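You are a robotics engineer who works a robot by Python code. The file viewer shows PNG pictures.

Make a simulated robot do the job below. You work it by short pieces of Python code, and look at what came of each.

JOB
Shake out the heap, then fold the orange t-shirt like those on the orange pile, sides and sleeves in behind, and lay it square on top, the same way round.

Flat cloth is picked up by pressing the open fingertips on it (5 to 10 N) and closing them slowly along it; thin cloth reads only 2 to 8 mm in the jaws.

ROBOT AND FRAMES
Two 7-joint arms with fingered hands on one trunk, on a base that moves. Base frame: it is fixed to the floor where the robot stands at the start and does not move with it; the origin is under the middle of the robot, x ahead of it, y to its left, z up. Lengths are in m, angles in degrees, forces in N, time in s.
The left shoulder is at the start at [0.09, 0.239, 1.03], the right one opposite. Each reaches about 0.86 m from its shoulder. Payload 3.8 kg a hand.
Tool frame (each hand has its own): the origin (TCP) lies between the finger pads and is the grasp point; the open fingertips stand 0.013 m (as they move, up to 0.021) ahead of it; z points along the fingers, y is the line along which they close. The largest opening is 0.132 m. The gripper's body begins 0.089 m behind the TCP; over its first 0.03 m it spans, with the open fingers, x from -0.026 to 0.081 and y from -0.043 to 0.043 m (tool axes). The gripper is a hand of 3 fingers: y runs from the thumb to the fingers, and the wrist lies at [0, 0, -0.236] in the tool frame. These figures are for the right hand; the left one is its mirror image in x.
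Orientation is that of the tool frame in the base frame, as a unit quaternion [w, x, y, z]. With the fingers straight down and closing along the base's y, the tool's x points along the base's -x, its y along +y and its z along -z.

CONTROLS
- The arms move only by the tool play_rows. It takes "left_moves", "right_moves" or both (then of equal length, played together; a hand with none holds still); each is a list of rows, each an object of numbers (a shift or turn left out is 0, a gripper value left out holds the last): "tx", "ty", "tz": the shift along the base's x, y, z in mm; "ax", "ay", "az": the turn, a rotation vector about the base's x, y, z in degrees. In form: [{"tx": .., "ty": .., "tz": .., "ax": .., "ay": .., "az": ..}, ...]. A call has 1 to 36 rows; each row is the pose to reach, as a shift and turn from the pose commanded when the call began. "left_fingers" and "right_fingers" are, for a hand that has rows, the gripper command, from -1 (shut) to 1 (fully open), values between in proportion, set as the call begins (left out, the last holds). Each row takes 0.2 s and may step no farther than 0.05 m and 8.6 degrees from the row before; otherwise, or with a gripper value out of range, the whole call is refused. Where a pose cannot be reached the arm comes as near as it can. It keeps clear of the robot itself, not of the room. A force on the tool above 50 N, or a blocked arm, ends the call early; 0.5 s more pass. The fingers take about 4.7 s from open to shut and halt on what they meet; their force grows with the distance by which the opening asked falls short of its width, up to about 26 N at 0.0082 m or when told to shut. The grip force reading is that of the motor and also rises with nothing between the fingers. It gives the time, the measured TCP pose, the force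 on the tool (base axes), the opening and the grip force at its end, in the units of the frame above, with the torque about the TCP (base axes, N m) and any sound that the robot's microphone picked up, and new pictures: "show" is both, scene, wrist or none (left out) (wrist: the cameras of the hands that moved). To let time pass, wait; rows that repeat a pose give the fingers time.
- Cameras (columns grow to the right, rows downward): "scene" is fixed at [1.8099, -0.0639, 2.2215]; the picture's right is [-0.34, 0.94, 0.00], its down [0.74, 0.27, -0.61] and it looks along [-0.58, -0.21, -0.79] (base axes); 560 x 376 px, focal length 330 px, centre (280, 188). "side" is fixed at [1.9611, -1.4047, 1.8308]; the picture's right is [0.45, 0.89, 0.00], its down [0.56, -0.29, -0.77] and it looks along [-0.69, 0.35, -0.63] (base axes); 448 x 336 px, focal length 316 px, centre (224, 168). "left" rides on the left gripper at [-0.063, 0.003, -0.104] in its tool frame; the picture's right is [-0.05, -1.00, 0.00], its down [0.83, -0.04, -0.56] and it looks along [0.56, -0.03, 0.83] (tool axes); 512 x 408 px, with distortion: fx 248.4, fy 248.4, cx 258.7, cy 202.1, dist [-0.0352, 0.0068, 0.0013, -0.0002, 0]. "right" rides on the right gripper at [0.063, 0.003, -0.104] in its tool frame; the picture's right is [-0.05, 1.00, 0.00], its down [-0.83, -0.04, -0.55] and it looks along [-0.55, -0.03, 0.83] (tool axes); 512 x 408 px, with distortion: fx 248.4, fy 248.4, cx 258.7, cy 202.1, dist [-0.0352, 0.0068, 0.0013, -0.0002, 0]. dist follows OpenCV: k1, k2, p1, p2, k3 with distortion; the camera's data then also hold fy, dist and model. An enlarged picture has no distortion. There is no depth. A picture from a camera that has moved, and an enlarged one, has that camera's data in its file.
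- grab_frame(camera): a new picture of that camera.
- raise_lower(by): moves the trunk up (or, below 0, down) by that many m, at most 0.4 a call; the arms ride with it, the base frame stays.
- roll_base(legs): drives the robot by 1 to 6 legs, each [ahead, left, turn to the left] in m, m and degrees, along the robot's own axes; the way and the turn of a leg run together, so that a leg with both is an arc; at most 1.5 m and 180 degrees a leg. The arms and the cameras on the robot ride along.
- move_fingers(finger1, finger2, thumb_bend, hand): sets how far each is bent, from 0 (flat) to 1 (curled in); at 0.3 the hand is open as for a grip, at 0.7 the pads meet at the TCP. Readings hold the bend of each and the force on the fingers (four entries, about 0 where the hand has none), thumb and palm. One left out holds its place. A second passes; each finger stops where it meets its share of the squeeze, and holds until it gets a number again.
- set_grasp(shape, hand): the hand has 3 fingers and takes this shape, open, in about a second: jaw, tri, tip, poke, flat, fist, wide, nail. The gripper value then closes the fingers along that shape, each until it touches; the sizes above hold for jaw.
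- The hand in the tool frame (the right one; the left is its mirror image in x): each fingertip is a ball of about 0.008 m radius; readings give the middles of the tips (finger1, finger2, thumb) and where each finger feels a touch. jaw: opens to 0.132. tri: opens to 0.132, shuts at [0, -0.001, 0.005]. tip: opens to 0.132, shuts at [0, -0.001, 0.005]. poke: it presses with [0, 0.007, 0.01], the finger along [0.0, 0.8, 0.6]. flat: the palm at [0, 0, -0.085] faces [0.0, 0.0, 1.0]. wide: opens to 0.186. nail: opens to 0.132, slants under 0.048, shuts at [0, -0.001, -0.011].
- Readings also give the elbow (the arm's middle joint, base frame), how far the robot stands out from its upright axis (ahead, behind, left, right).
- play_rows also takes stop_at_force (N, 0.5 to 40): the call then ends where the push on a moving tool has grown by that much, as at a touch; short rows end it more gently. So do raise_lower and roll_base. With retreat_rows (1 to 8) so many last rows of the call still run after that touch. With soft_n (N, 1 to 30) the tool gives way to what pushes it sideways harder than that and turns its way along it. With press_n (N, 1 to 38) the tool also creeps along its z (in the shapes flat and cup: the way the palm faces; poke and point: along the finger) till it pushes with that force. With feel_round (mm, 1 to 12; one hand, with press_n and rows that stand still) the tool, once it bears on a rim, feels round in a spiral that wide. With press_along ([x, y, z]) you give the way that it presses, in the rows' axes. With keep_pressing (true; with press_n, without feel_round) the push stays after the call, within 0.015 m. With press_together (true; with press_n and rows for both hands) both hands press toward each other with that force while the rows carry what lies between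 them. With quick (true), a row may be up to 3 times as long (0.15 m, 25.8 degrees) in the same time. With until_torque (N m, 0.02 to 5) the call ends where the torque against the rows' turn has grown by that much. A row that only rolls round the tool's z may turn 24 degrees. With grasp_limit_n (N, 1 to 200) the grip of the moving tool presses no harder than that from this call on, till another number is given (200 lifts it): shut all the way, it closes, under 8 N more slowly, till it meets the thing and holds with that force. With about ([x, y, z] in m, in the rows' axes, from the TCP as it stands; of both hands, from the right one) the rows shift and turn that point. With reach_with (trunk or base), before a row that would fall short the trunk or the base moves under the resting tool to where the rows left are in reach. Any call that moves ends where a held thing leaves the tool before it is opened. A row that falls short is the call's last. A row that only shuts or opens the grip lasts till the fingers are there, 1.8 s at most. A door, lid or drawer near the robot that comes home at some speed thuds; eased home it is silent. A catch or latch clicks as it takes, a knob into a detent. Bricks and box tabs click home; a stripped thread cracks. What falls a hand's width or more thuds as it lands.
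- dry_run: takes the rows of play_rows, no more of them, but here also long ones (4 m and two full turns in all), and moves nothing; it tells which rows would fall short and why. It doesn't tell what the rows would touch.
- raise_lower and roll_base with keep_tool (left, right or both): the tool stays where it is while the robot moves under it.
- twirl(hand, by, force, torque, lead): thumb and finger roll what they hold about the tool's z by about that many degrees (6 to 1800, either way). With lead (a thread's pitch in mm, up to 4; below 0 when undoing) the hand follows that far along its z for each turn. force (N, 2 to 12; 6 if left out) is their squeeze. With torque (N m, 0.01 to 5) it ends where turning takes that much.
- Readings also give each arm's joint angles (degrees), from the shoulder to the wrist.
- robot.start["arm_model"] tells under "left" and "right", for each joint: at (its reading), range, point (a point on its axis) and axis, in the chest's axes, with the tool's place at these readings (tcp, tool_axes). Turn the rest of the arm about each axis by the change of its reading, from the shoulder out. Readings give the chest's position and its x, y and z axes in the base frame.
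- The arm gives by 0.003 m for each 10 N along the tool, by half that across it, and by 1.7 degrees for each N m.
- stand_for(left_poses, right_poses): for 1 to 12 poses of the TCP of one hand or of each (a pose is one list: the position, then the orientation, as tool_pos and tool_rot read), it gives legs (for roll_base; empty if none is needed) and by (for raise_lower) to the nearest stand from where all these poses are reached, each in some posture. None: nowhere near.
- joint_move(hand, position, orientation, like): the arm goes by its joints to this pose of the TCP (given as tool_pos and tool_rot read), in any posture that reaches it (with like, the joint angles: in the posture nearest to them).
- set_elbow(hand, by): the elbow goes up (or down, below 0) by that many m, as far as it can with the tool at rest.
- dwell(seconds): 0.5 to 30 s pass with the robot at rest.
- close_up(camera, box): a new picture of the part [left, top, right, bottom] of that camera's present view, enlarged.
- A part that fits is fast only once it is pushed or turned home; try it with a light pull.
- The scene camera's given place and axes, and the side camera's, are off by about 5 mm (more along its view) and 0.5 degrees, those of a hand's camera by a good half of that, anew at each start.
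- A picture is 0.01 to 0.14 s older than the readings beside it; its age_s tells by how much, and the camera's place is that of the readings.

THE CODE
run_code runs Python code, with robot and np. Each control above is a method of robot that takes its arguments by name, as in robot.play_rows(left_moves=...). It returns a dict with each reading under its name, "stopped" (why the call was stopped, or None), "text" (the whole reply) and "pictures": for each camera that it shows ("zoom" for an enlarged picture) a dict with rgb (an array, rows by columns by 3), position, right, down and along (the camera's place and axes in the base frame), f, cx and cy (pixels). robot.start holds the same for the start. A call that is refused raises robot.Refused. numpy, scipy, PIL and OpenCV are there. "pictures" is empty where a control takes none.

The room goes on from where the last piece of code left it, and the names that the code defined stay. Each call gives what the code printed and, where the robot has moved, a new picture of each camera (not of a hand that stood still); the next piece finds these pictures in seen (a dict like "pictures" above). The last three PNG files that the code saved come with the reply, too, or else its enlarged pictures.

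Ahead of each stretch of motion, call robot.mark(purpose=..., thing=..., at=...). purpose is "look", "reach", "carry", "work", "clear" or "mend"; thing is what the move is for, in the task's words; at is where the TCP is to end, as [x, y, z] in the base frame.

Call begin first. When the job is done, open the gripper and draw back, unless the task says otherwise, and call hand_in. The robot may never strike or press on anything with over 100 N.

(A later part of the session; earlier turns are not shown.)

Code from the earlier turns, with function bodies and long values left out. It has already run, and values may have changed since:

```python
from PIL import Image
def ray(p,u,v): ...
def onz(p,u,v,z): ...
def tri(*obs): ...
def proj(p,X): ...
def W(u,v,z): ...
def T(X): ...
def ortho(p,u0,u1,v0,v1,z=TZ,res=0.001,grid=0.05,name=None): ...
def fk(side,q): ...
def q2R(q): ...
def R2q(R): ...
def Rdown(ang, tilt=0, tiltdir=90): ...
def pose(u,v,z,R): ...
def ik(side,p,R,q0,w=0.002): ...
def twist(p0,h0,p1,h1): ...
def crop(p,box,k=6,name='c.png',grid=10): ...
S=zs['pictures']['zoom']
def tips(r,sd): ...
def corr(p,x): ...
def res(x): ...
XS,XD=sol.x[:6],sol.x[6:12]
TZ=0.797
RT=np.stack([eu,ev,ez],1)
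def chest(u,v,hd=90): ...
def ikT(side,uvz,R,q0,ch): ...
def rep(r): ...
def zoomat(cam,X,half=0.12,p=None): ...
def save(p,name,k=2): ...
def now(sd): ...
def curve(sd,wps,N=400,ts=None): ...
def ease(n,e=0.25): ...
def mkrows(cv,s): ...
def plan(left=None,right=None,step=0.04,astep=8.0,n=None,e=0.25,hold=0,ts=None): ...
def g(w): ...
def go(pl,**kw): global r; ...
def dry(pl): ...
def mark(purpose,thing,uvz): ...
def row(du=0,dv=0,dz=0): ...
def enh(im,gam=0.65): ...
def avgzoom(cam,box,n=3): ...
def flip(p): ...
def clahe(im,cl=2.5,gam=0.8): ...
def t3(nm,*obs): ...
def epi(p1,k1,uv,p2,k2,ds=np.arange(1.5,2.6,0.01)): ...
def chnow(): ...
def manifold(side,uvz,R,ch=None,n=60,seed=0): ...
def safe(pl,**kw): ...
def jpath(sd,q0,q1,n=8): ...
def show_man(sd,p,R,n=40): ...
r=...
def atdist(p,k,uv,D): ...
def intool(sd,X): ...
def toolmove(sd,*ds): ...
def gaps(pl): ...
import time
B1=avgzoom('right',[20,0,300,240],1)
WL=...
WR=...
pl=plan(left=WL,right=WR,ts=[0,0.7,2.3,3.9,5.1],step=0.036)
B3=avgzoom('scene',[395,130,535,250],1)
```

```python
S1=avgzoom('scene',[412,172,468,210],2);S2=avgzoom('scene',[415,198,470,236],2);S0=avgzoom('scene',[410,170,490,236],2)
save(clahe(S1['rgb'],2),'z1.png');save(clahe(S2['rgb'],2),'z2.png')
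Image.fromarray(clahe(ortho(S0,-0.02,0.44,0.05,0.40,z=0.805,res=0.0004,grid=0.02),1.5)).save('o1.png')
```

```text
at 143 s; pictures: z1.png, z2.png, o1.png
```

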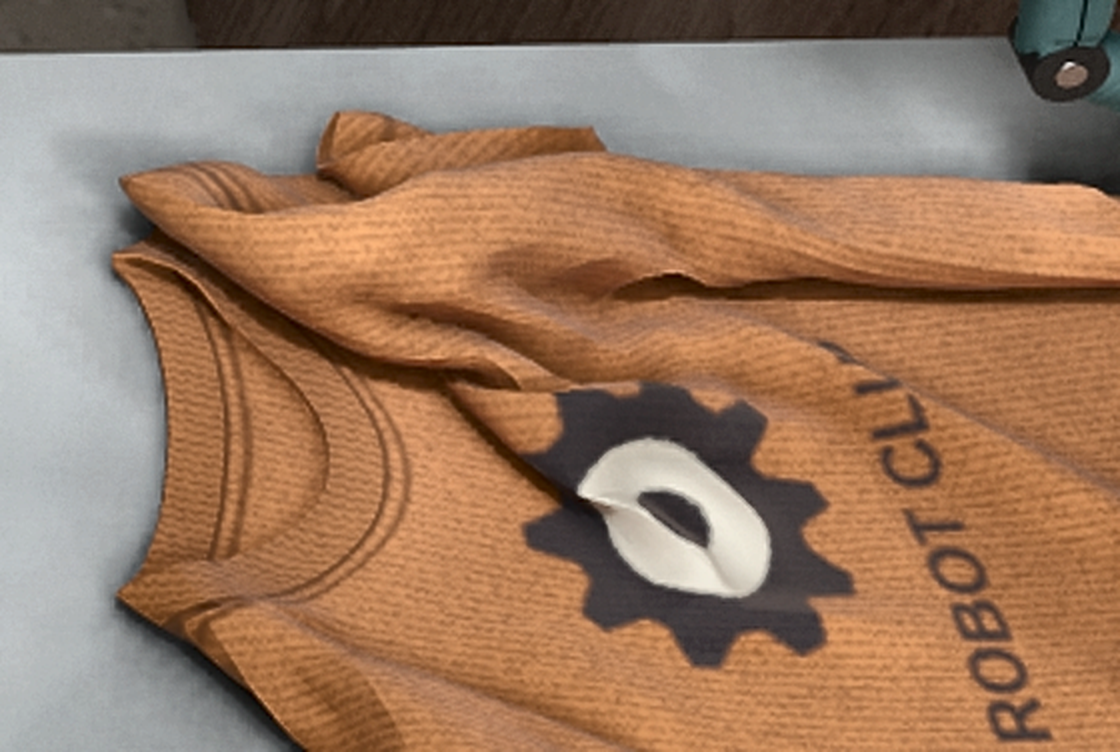

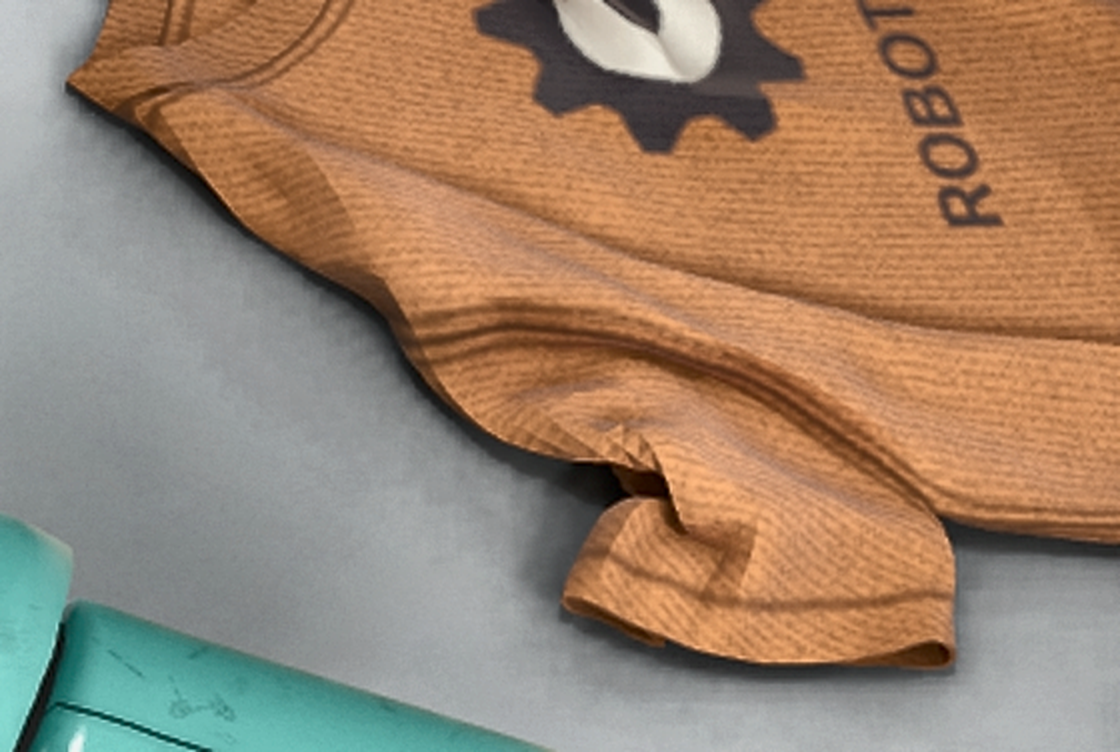

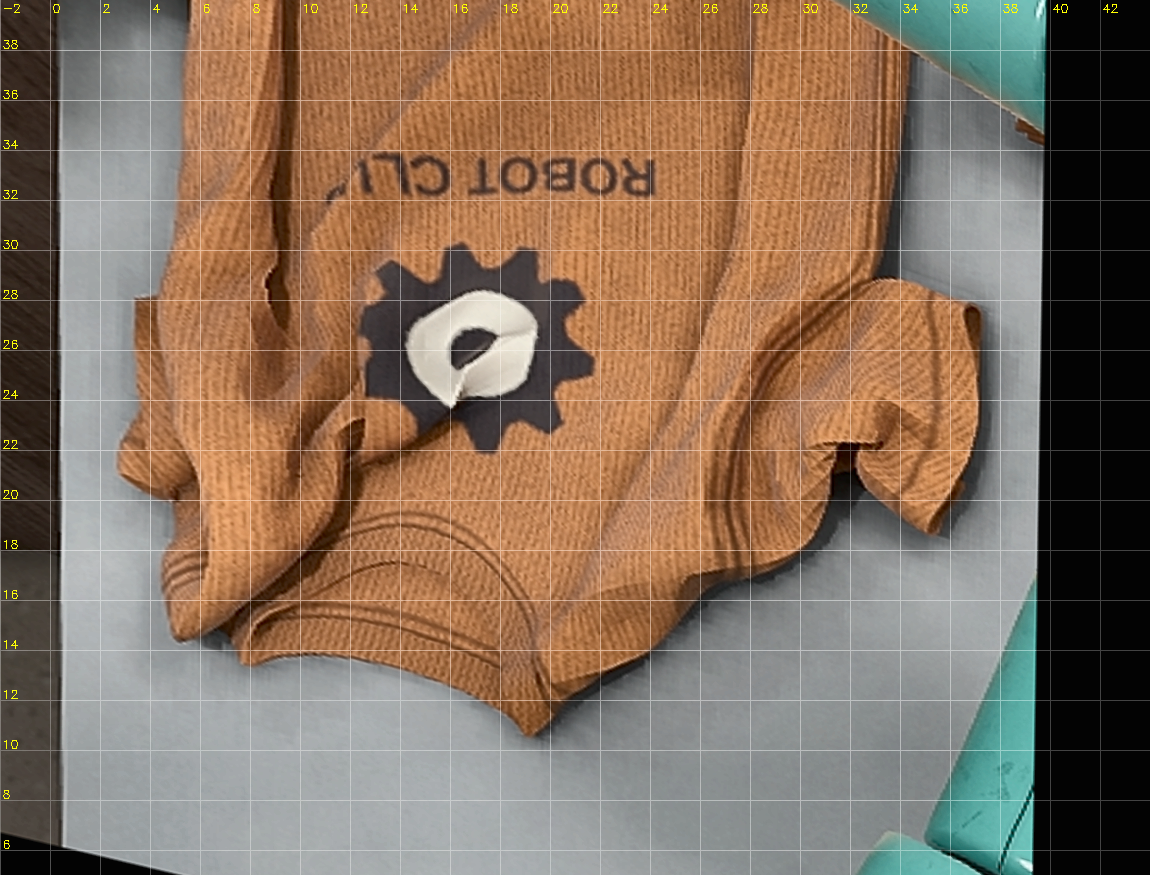

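```python
def jdev(sd,q0,q1):
    cp_,C_=chnow();P=np.array([T(C_@fk(sd,np.array(q0)*(1-s_)+np.array(q1)*s_)[0]+cp_) for s_ in np.linspace(0,1,21)])
    a_,b_=P[0],P[-1];t=np.clip((P-a_)@(b_-a_)/max((b_-a_)@(b_-a_),1e-9),0,1)
    return np.linalg.norm(P-a_-np.outer(t,b_-a_),axis=1).max().round(3),P[:,2].min().round(3),P[10].round(2)
ch=chnow()
for p0,R0 in [((0.03,0.36,0.96),Rdown(90,42,75)),((0.0,0.28,0.98),Rdown(90,30,60)),((-0.02,0.2,0.98),Rdown(90,20,40))]:
    q0=ikT('left',p0,R0,r['left_joint angles'],ch)[0]
    for p1 in [(0.05,0.15,0.93)]:
        for seed in ([100,80,-45,125,-75,95,-110],[115,88,-70,125,-70,85,-120],[140,90,-100,125,-70,80,-120]):
            q1,ep,er,el=ikT('left',p1,Rdown(95),seed,ch)
            print(p0,q0.round(),q1.round(),round(ep,3),jdev('left',q0,q1))
```

```text
(0.03, 0.36, 0.96) [ -45.  131.   85.  108. -101.   54. -118.] [106.  79. -47. 127. -71. 104. -98.] 0.0 (np.float64(0.169), np.float64(0.918), array([-0.12,  0.25,  0.95]))
(0.03, 0.36, 0.96) [ -45.  131.   85.  108. -101.   54. -118.] [ 123.   84.  -70.  128.  -68.   94. -101.] 0.0 (np.float64(0.159), np.float64(0.919), array([-0.11,  0.26,  0.95]))
(0.03, 0.36, 0.96) [ -45.  131.   85.  108. -101.   54. -118.] [ 146.   85.  -98.  128.  -65.   84. -106.] 0.0 (np.float64(0.155), np.float64(0.916), array([-0.1 ,  0.27,  0.94]))
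(0.0, 0.28, 0.98) [ -44.  122.   92.  110.  -78.   67. -131.] [106.  79. -47. 127. -71. 104. -98.] 0.0 (np.float64(0.114), np.float64(0.921), array([-0.09,  0.2 ,  0.95]))
(0.0, 0.28, 0.98) [ -44.  122.   92.  110.  -78.   67. -131.] [ 123.   84.  -70.  128.  -68.   94. -101.] 0.0 (np.float64(0.098), np.float64(0.922), array([-0.07,  0.21,  0.94]))
(0.0, 0.28, 0.98) [ -44.  122.   92.  110.  -78.   67. -131.] [ 146.   85.  -98.  128.  -65.   84. -106.] 0.0 (np.float64(0.088), np.float64(0.919), array([-0.05,  0.22,  0.94]))
(-0.02, 0.2, 0.98) [ -43.  115.   95.  114.  -65.   79. -134.] [106.  79. -47. 127. -71. 104. -98.] 0.0 (np.float64(0.076), np.float64(0.92), array([-0.07,  0.16,  0.94]))
(-0.02, 0.2, 0.98) [ -43.  115.   95.  114.  -65.   79. -134.] [ 123.   84.  -70.  128.  -68.   94. -101.] 0.0 (np.float64(0.061), np.float64(0.921), array([-0.05,  0.17,  0.94]))
(-0.02, 0.2, 0.98) [ -43.  115.   95.  114.  -65.   79. -134.] [ 146.   85.  -98.  128.  -65.   84. -106.] 0.0 (np.float64(0.051), np.float64(0.918), array([-0.03,  0.18,  0.93]))
at 143 s; pictures: none, as the robot has not moved
```

```python
mark('reach','shoulders of the orange t-shirt',(0.27,0.175,0.81))
pl=plan(left=[((0.035,0.40,0.94),Rdown(90,42,72)),((-0.005,0.25,0.98),Rdown(90,25,50))],right=[((0.33,0.39,0.95),Rdown(92,28,108)),((0.275,0.175,0.95),Rdown(105,4,120))],step=0.045,ts=[0,1,2.6])
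safe(pl,left_fingers=g(0.05),right_fingers=g(0.05))
try:
    r=robot.joint_move(hand='left',position=[float(x) for x in W(0.05,0.15,0.93)],orientation=R2q(Rdown(95)),like=[110,80,-52,127,-70,102,-98]);rep(r)
except robot.Refused as e: print('refused',e)
B4=avgzoom('left',[130,40,390,330],2);B1=avgzoom('right',[130,0,390,290],2)
save(clahe(B4['rgb'],2),'z1.png');save(clahe(B1['rgb'],2),'z2.png')
```

```text
t 145.4 stopped None {"left joints allow a turn about the tool's z of": [30.0, -300.0], "right joints allow a turn about the tool's z of": [100.0, -250.0]}
left [-0.0044  0.2499  0.9799] z [ 0.27  0.33 -0.91] y [-0.04  0.94  0.33] F [ 0.3 -0.   0.2] open 0.0497 grip 0.1 q [ -34.  120.   83.  110.  -69.   71. -134.]
right [0.2746 0.1744 0.9501] z [-0.04  0.06 -1.  ] y [-0.26  0.96  0.07] F [-0.5 -0.2  0.7] open 0.0493 grip 0.0 q [ 124.   48.  -61.  111.  103. -100.   78.]
base [ 0.2511 -0.2466] 89.7 chest z 1.0377
t 150.8 stopped None {}
left [0.0503 0.1499 0.9297] z [ 0. -0. -1.] y [-0.08  1.   -0.  ] F [0.  0.3 0.2] open 0.0497 grip 0.0 q [110.  80. -52. 127. -70. 102. -99.]
right [0.2746 0.1748 0.9499] z [-0.04  0.06 -1.  ] y [-0.25  0.96  0.07] F [-0.  -0.3  0.2] open 0.0493 grip 0.0 q [ 124.   49.  -61.  111.  103. -100.   78.]
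base [ 0.251  -0.2467] 89.7 chest z 1.0378
at 151 s; pictures: scene, right, left, side, z1.png, z2.png
```

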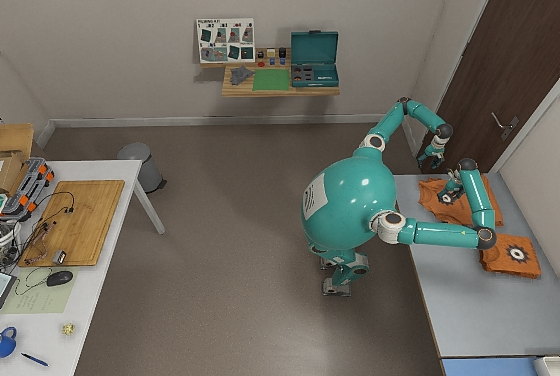

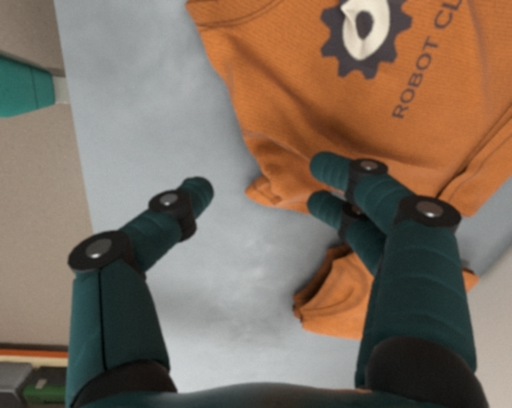

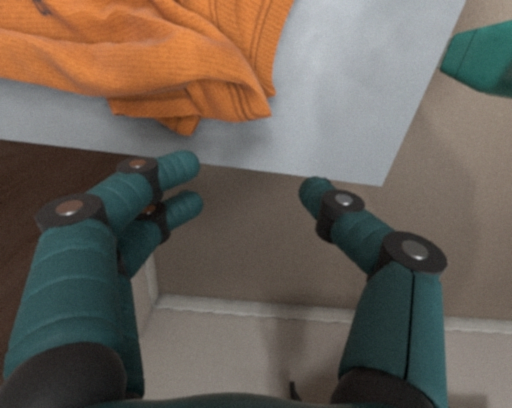

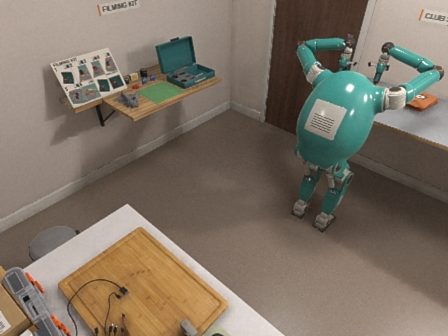

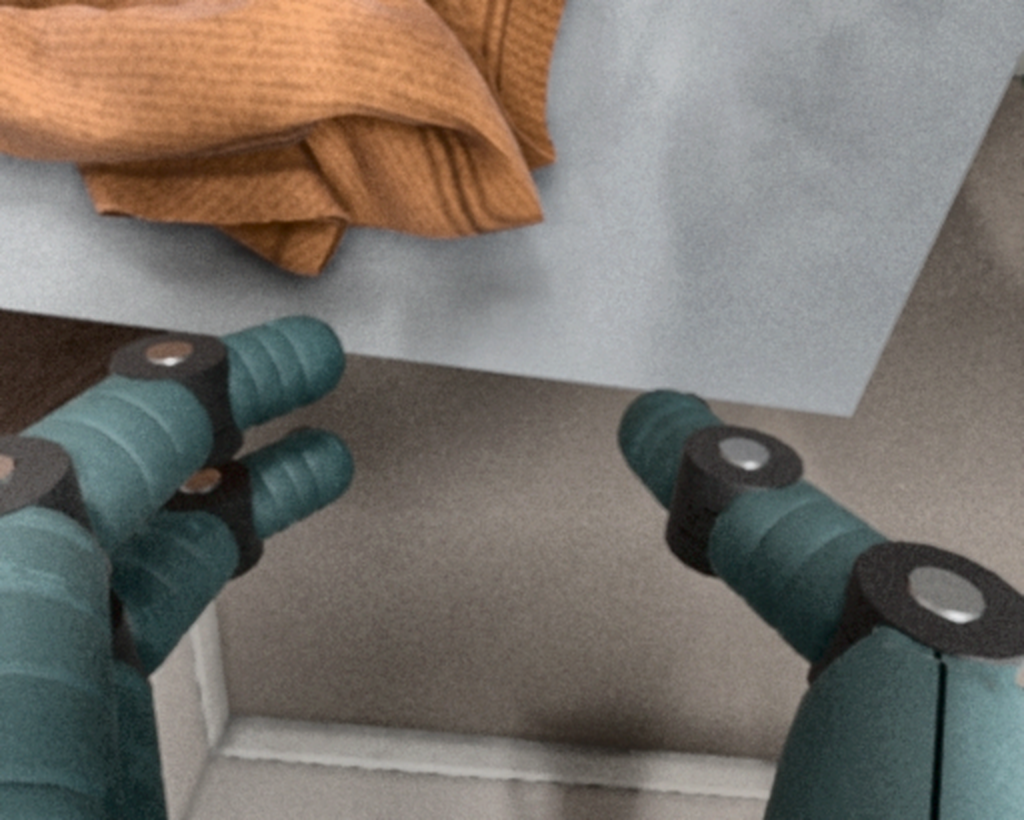

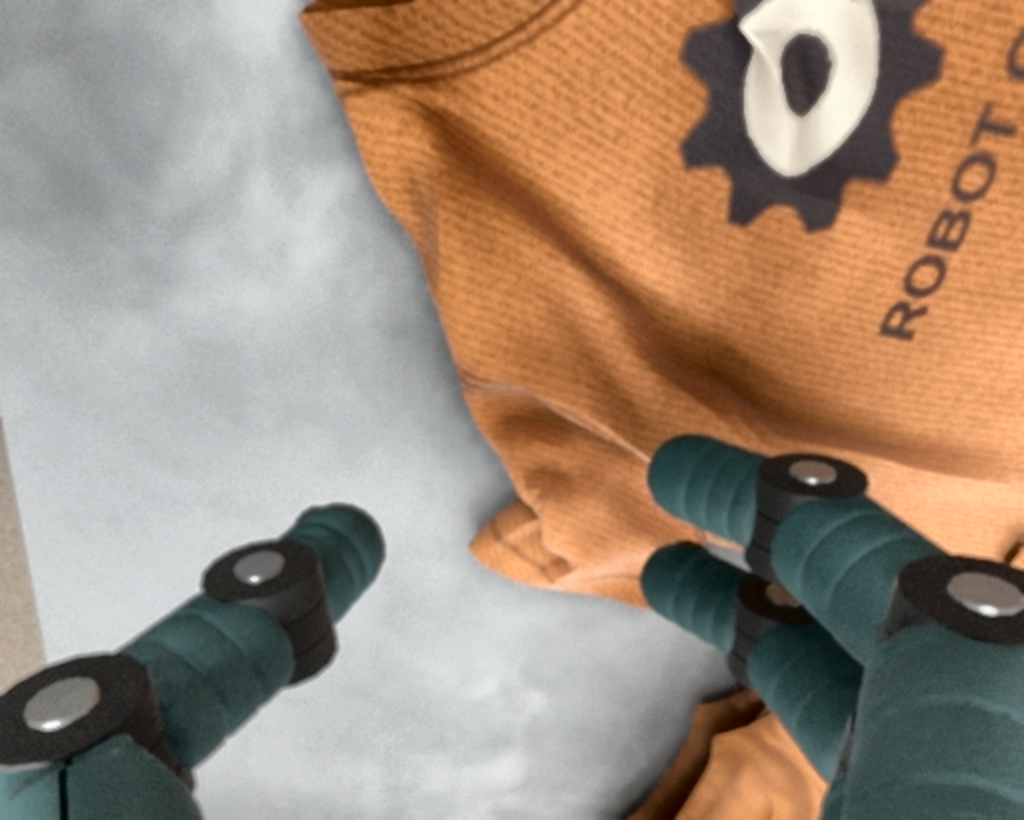

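```python
t3('L point',(B4,2,(542,220)),(S1,2,(120,181)))
t3('L seam',(B4,2,(468,236)),(S1,2,(205,163)))
t3('L tip',(B4,2,(555,160)),(S1,2,(113,257)))
t3('L cuff a',(B4,2,(318,275)),(S1,2,(337,113)))
t3('L cuff b',(B4,2,(100,212)),(S1,2,(595,128)))
t3('L ridge end',(B4,2,(345,116)),(S1,2,(345,205)))
t3('R seam',(B1,2,(462,378)),(S2,2,(412,352)))
t3('R tip',(B1,2,(301,14)),(S2,2,(67,85)))
t3('R cuff',(B1,2,(471,546)),(S2,2,(563,603)))
t3('corner',(B4,2,(852,414)),(corr(S,XS),2,(235,466)))
print(T(onz(B4,426,207,TZ)))
B5=avgzoom('left',[150,0,310,140],2);save(clahe(B5['rgb'],2),'z1.png')
```

```text
L point [0.0584 0.1394 0.8134] [0.0002 0.0002]
L seam [0.0519 0.163  0.8146] [0.0015 0.0015]
L tip [0.0742 0.1374 0.7998] [0.0001 0.0001]
L cuff a [0.0279 0.2114 0.8046] [0.0001 0.0001]
L cuff b [0.0424 0.2756 0.8143] [0.0001 0.0001]
L ridge end [0.0797 0.195  0.8262] [0.0039 0.0039]
R seam [0.2854 0.1675 0.8148] [0.0022 0.0022]
R tip [0.195  0.1064 0.8045] [0.0023 0.0023]
R cuff [0.3557 0.1847 0.8091] [0.0009 0.0009]
corner [-0.0032  0.0029  0.7953] [0.0004 0.0004]
[-0.0029  0.0037  0.797 ]
at 151 s; pictures: z1.png
```

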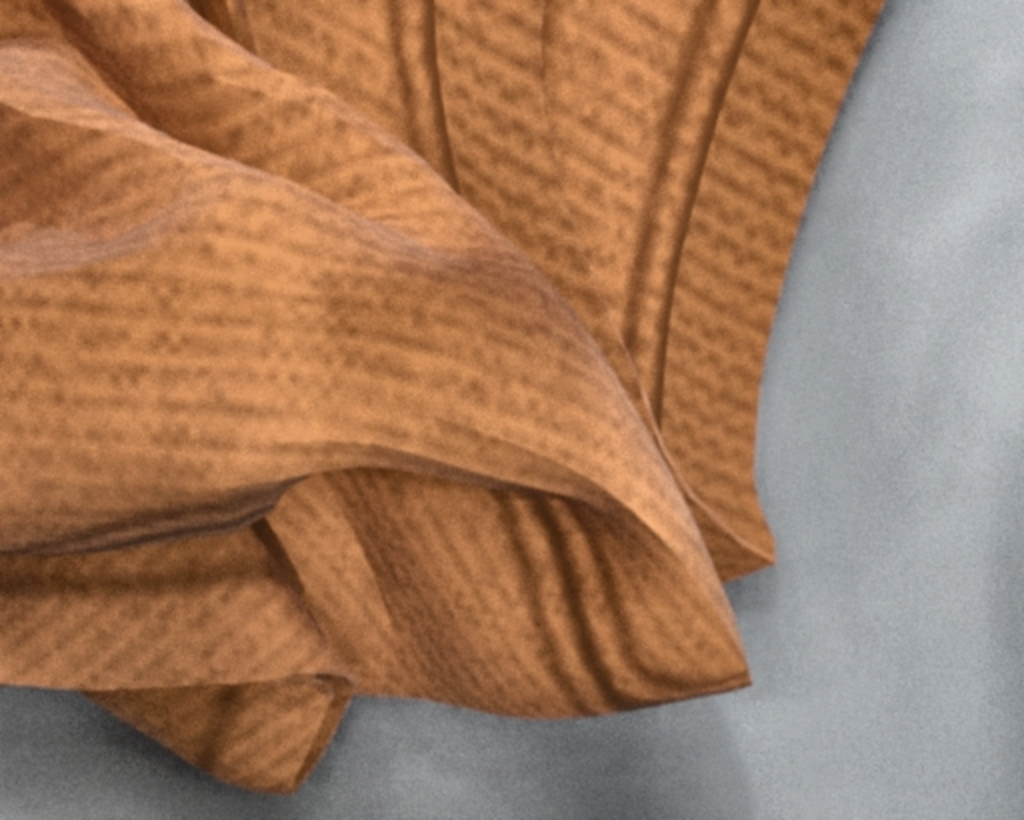

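```python
RLg=Rdown(188,35,8);RRg=Rdown(115,0)
GR=np.array([0.280,0.179,0.817])
pl=plan(left=[((0.040,0.160,0.875),Rdown(170,28,8)),((0.043,0.165,0.829),RLg),((0.064,0.168,0.826),RLg)],
        right=[((0.279,0.178,0.88),Rdown(112,1,120)),((0.280,0.179,0.828),RRg),(GR,RRg)],ts=[0,3.2,4.5,5.3],step=0.03)
safe(pl,left_fingers=g(0.03),right_fingers=g(0.04))
B4=avgzoom('left',[150,80,370,270],1);B1=avgzoom('right',[150,80,370,270],1)
save(clahe(B4['rgb'],2),'z1.png');save(clahe(B1['rgb'],2),'z2.png')
print(T(tips(r,'left')[0]),T(tips(r,'left')[1]),T(tips(r,'left')[2]))
```

```text
t 155.2 stopped None {"left joints allow a turn about the tool's z of": [130.0, -210.0], "right joints allow a turn about the tool's z of": [100.0, -230.0]}
left [0.0642 0.168  0.8261] z [ 0.57  0.08 -0.82] y [-0.81 -0.12 -0.57] F [ 0.3 -0.2  0. ] open 0.0295 grip 0.1 q [ 83. 100. -59. 130. -66.  48. -39.]
right [0.2794 0.1792 0.8172] z [ 0.  0. -1.] y [-0.42  0.91  0.  ] F [-0.3  0.   1.2] open 0.0392 grip 0.0 q [112.  46. -70. 113.  90. -93.  66.]
base [ 0.251  -0.2467] 89.7 chest z 1.0382
[0.0467 0.1776 0.8091] [0.0499 0.154  0.8086] [0.0861 0.1711 0.8362]
at 155 s; pictures: scene, right, left, side, z1.png, z2.png
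```

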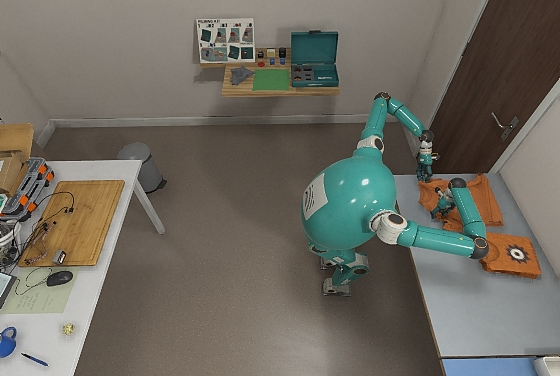

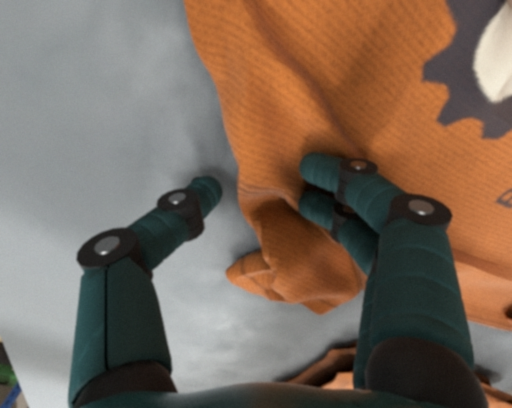

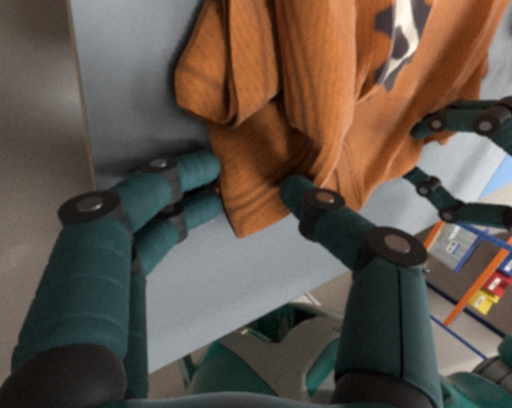

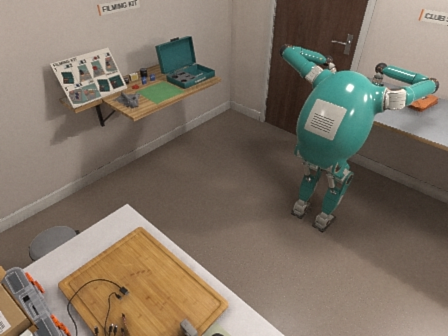

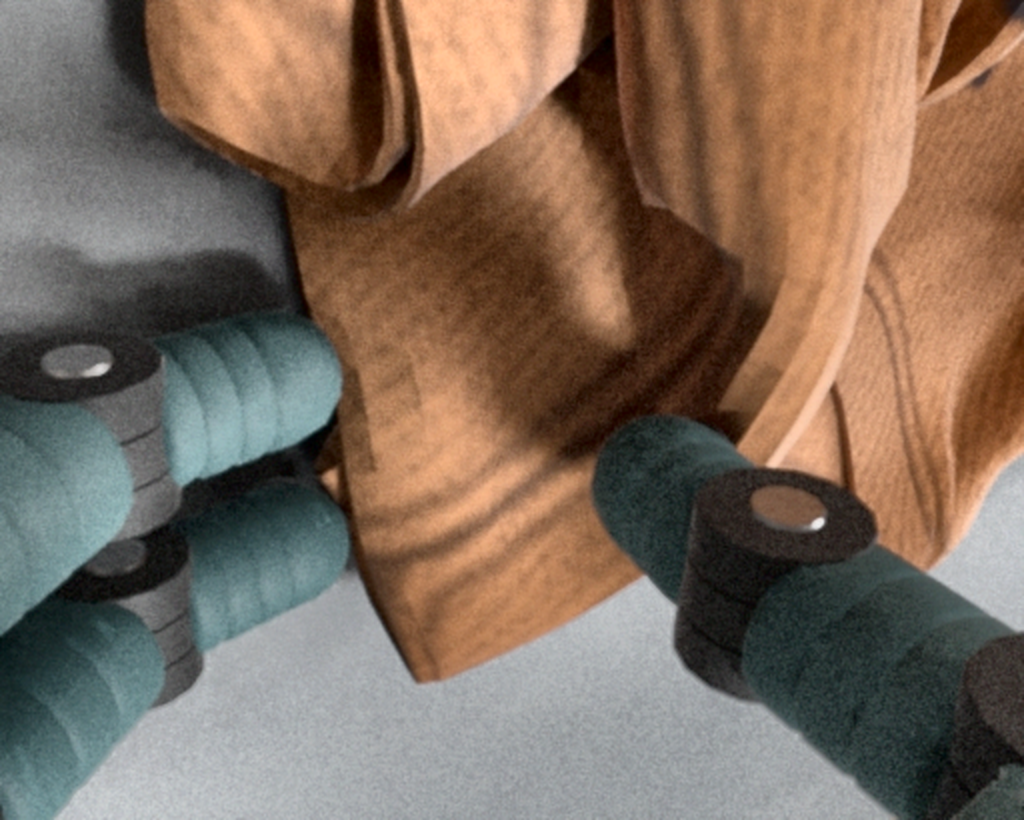

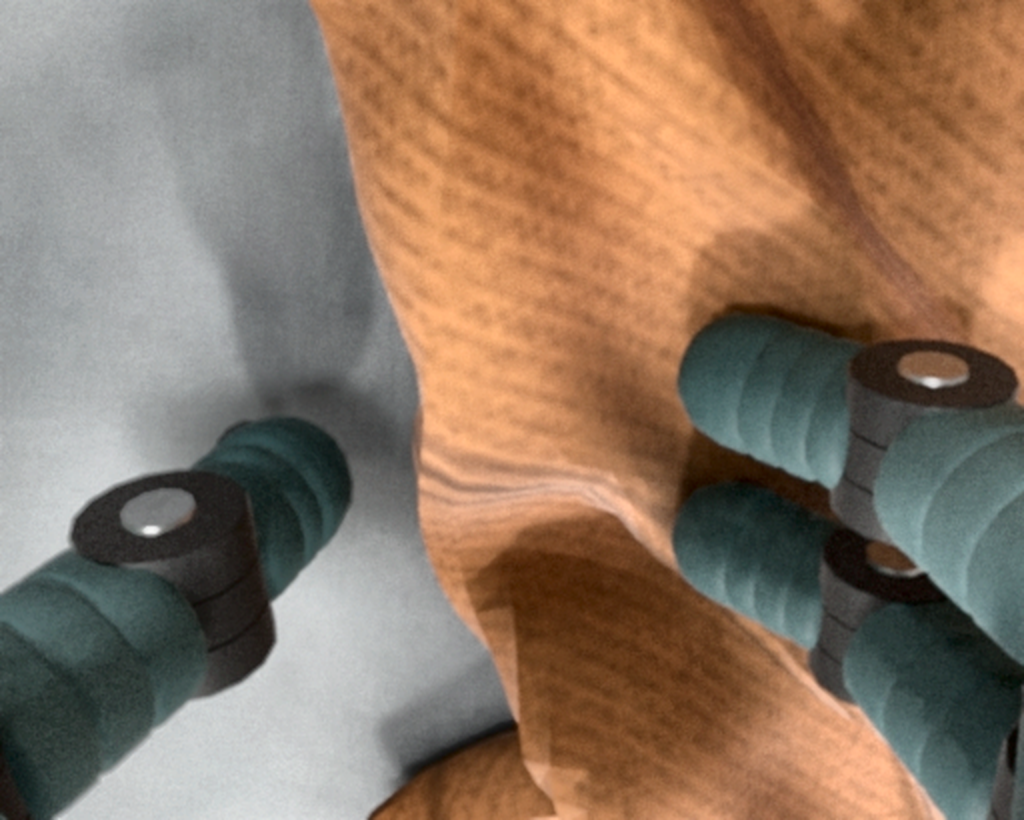

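```python
go(dict(left_moves=[{}]*6,right_moves=[{}]*6),press_n=5,press_along=[0,0,-1])
B4=avgzoom('left',[150,80,370,270],1);B1=avgzoom('right',[150,80,370,270],1)
save(clahe(B4['rgb'],2),'z1.png');save(clahe(B1['rgb'],2),'z2.png')
for sd in ('left','right'): print([T(t) for t in tips(r,sd)],r[sd+'_finger forces'])
```

```text
t 156.9 stopped None {"left joints allow a turn about the tool's z of": [130.0, -210.0], "right joints allow a turn about the tool's z of": [100.0, -230.0]}
left [0.0635 0.1681 0.8218] z [ 0.57  0.08 -0.82] y [-0.81 -0.11 -0.57] F [ 0.9 -0.   4.3] open 0.0299 grip 0.0 q [ 82. 100. -59. 130. -67.  47. -39.]
right [0.2797 0.1791 0.8146] z [-0.    0.01 -1.  ] y [-0.42  0.91  0.01] F [-1.1 -0.6  5.3] open 0.0392 grip 0.1 q [111.  46. -70. 113.  90. -93.  66.]
base [ 0.2511 -0.2466] 89.7 chest z 1.0382
[array([0.0471, 0.1779, 0.8052]), array([0.0517, 0.1538, 0.8056]), array([0.0854, 0.1712, 0.8319])] [2.0, 2.2, 0.1, 0.0, 0.0, 0.0]
[array([0.2572, 0.1998, 0.8094]), array([0.2793, 0.2092, 0.8097]), array([0.2922, 0.153 , 0.8102])] [0.0, 0.0, 0.0, 0.0, 0.0, 0.0]
at 157 s; pictures: scene, left, side, z1.png, z2.png
```

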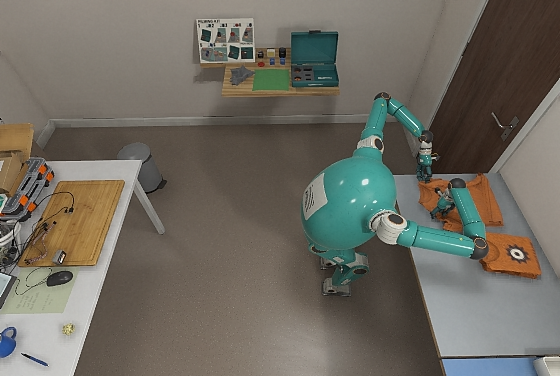

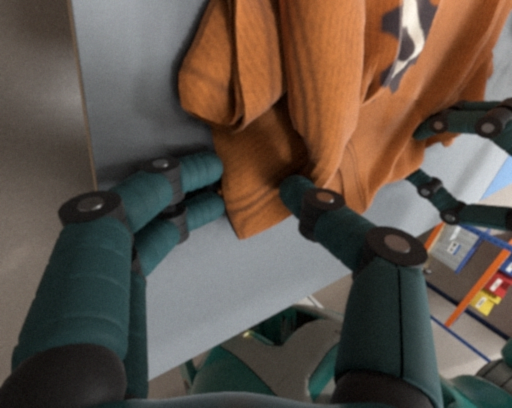

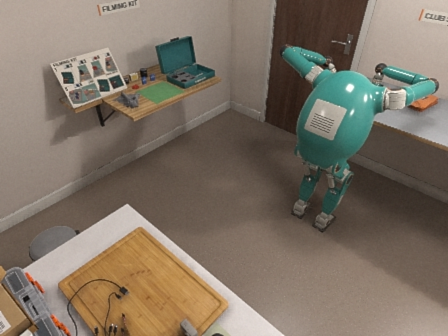

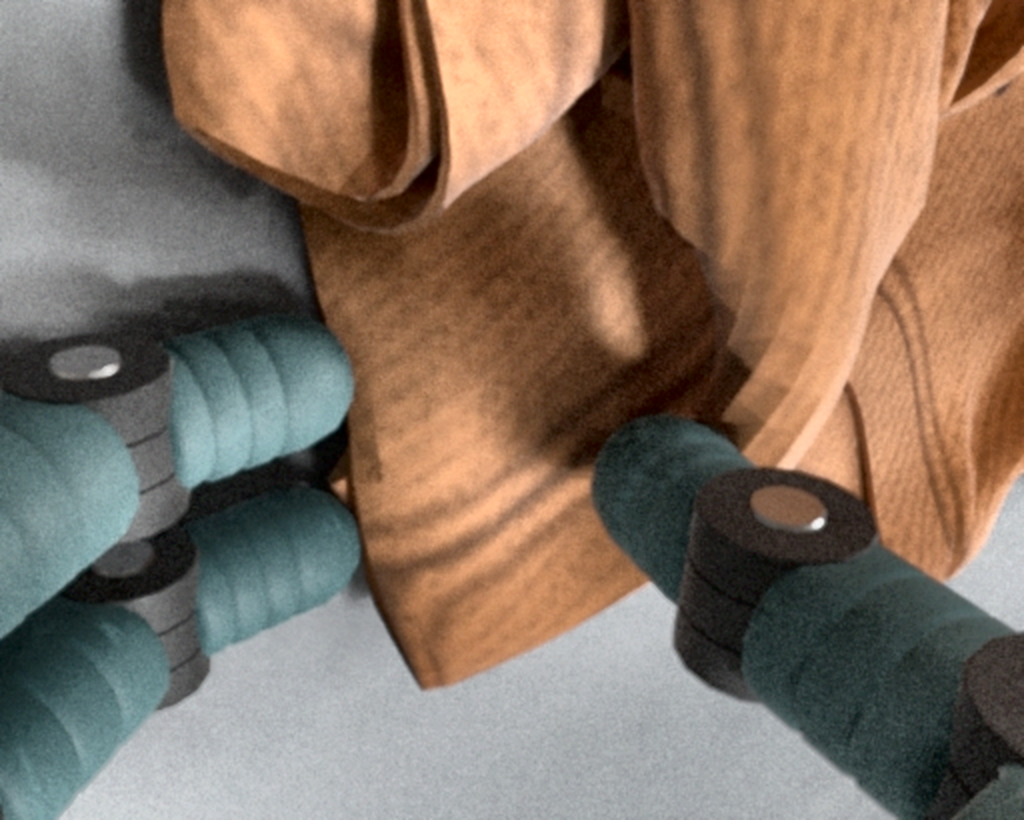

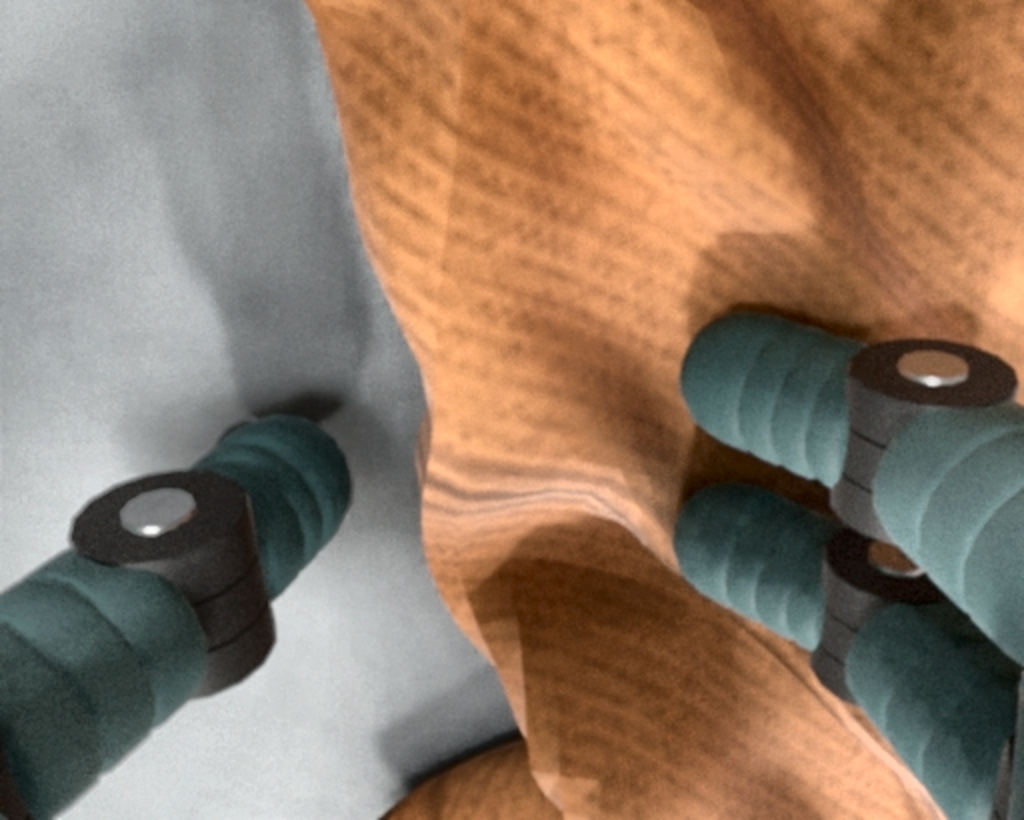

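```python
RLg=Rdown(188,13,8);Rt=RT.T@RLg
tc=np.array([0.0475,0.166,0.8052]);P=tc-Rt@np.array([0,0.0205,0.005]);print(P)
safe(plan(left=[(P,RLg)],step=0.01,astep=6),left_fingers=g(0.025))
B4=avgzoom('left',[150,80,370,270],1);save(clahe(B4['rgb'],2),'z3.png')
go(dict(left_moves=[{}]*9,right_moves=[{}]*9),press_n=5,press_along=[0,0,-1],left_fingers=-1,right_fingers=-1)
B4=avgzoom('left',[150,80,370,270],1);B1=avgzoom('right',[150,80,370,270],1)
save(clahe(B4['rgb'],2),'z1.png');save(clahe(B1['rgb'],2),'z2.png')
```

```text
[0.0662 0.1686 0.8147]
t 158.3 stopped stopped in row 3 (left hand): the held thing left the tool; the commanded pose is now the measured one {"left joints allow a turn about the tool's z of": [150.0, -190.0], 'stopped in row 3 (left hand)': 'the held thing left the tool; the commanded pose is now the measured one'}
left [0.0658 0.1685 0.8184] z [ 0.38  0.05 -0.92] y [-0.91 -0.13 -0.39] F [1.1 0.1 2.4] open 0.0238 grip 0.1 q [ 90.  92. -59. 130. -78.  62. -23.]
right [0.2798 0.1792 0.8154] z [ 0.    0.01 -1.  ] y [-0.42  0.91  0.  ] F [-0.6 -0.4  2.2] open 0.0396 grip 0.1 q [112.  46. -70. 113.  90. -93.  66.]
base [ 0.2511 -0.2466] 89.7 chest z 1.0382
t 162.2 stopped None {"left joints allow a turn about the tool's z of": [150.0, -190.0], "right joints allow a turn about the tool's z of": [100.0, -230.0]}
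left [0.0661 0.1691 0.8134] z [ 0.39  0.05 -0.92] y [-0.91 -0.13 -0.39] F [ 0.4 -0.4  5.1] open 0.0 grip 26.8 q [ 89.  92. -60. 130. -79.  61. -23.]
right [0.2792 0.1799 0.8151] z [ 0.    0.01 -1.  ] y [-0.42  0.91  0.  ] F [-0.3  0.7  5.2] open 0.0 grip 25.0 q [112.  46. -70. 113.  90. -93.  66.]
base [ 0.2511 -0.2466] 89.7 chest z 1.0382
at 162 s; pictures: scene, right, left, side, z3.png, z1.png, z2.png
```

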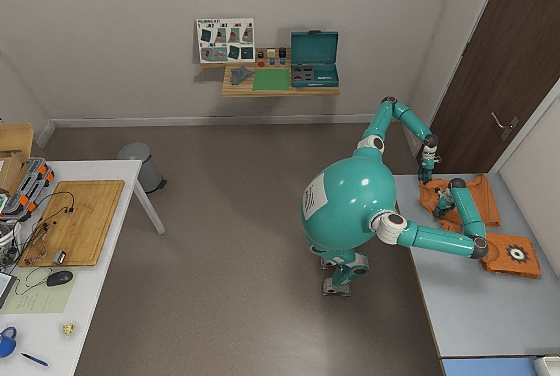

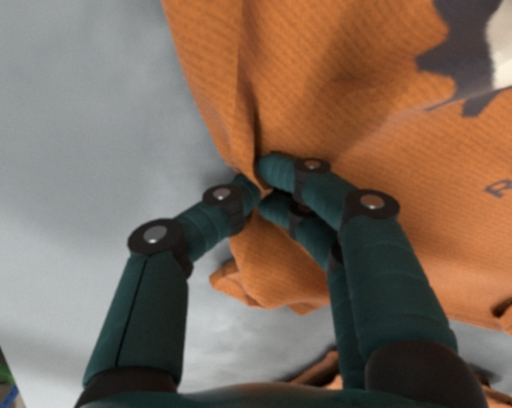

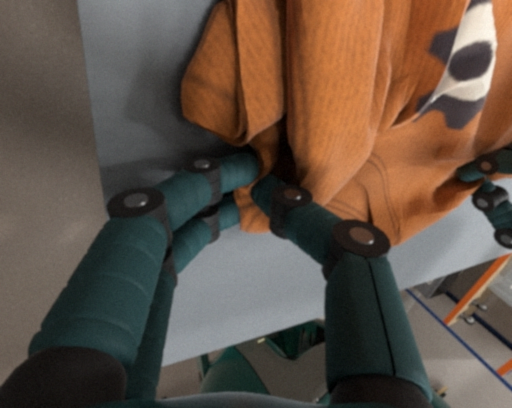

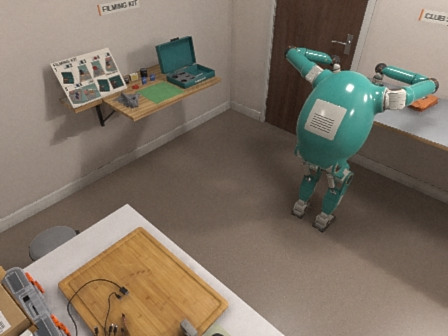

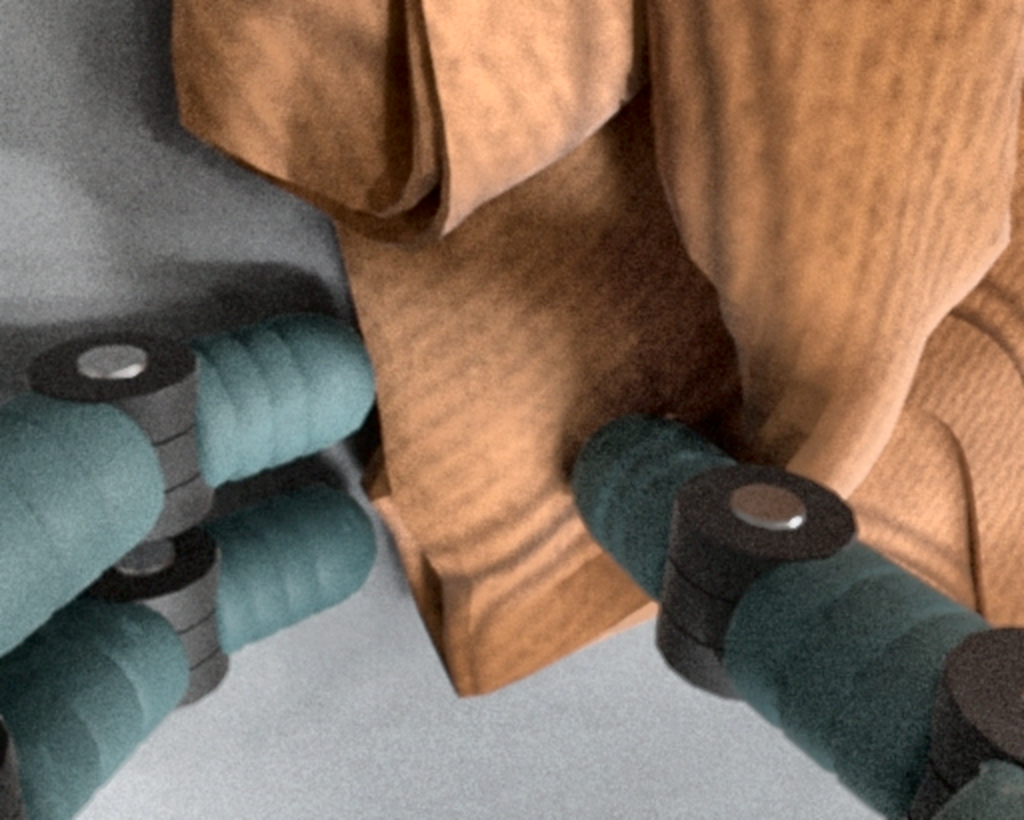

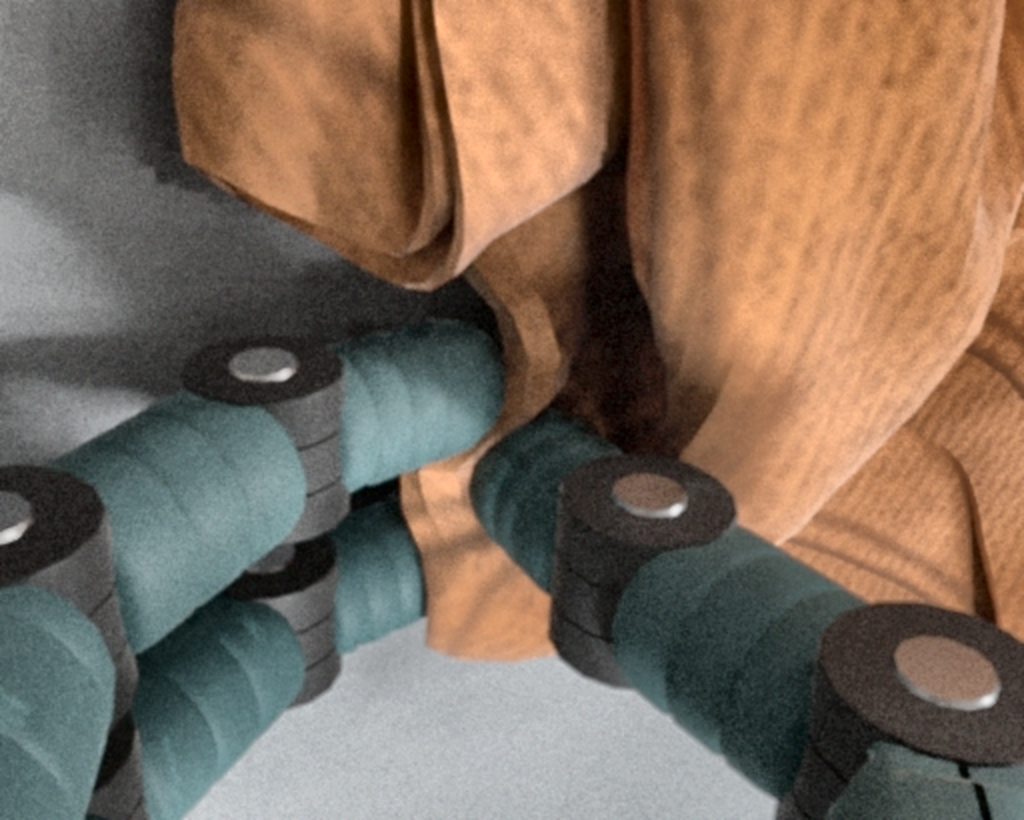

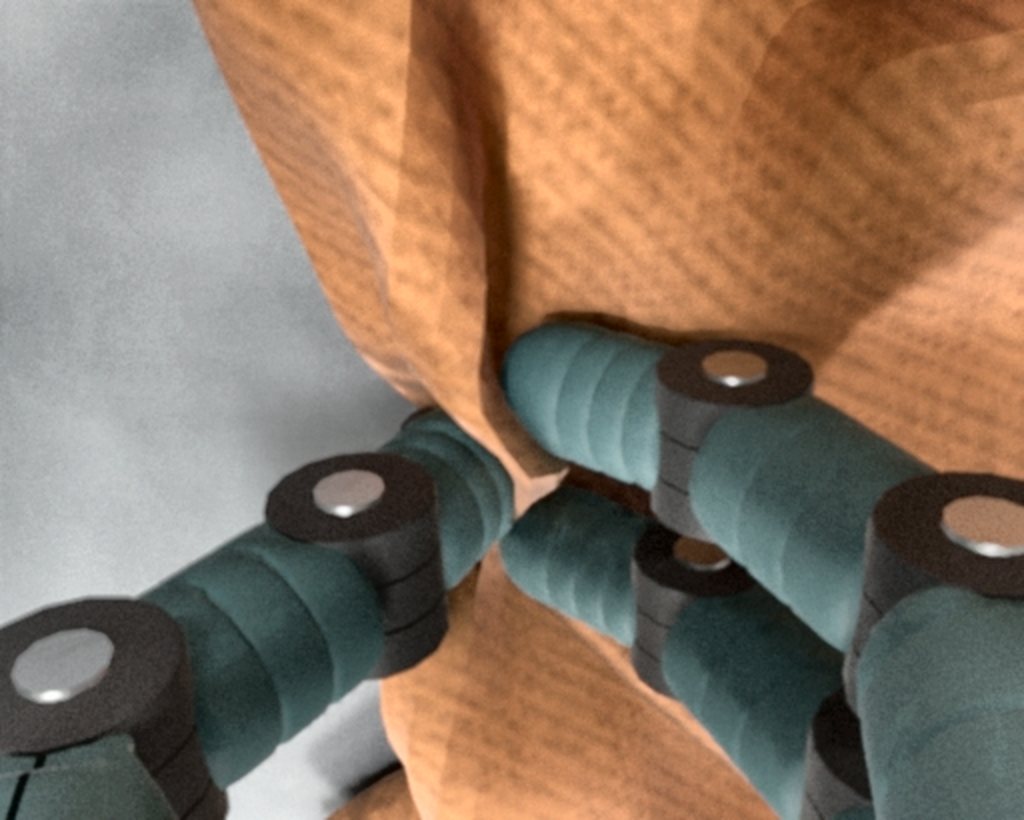

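```python
mark('work','orange t-shirt: lift it by the shoulders',(0.32,0.10,1.30))
pl=plan(left=[((0.066,0.168,0.86),Rdown(195,18,8)),((0.068,0.16,0.97),Rdown(255,12,20))],right=[((0.280,0.178,0.86),Rdown(112)),((0.288,0.165,0.97),Rdown(98,6,130))],ts=[0,1,4],step=0.03)
safe(pl)
B3=avgzoom('scene',[405,145,505,235],1);save(clahe(B3['rgb'],1.5),'z3.png')
```

```text
t 165.2 stopped None {"left joints allow a turn about the tool's z of": [230.0, -120.0], "right joints allow a turn about the tool's z of": [90.0, -260.0]}
left [0.0671 0.1597 0.9673] z [ 0.2   0.06 -0.98] y [-0.25 -0.96 -0.11] F [-0.   0.2 -0.2] open 0.0 grip 26.0 q [116.  87. -55. 126. -65.  90.  56.]
right [0.288  0.1643 0.9688] z [-0.07  0.08 -0.99] y [-0.14  0.99  0.08] F [-0.5 -0.2  0. ] open 0.0 grip 26.2 q [ 125.   52.  -58.  114.  105. -101.   86.]
base [ 0.251  -0.2467] 89.7 chest z 1.0384
at 166 s; pictures: scene, right, left, side, z3.png
```

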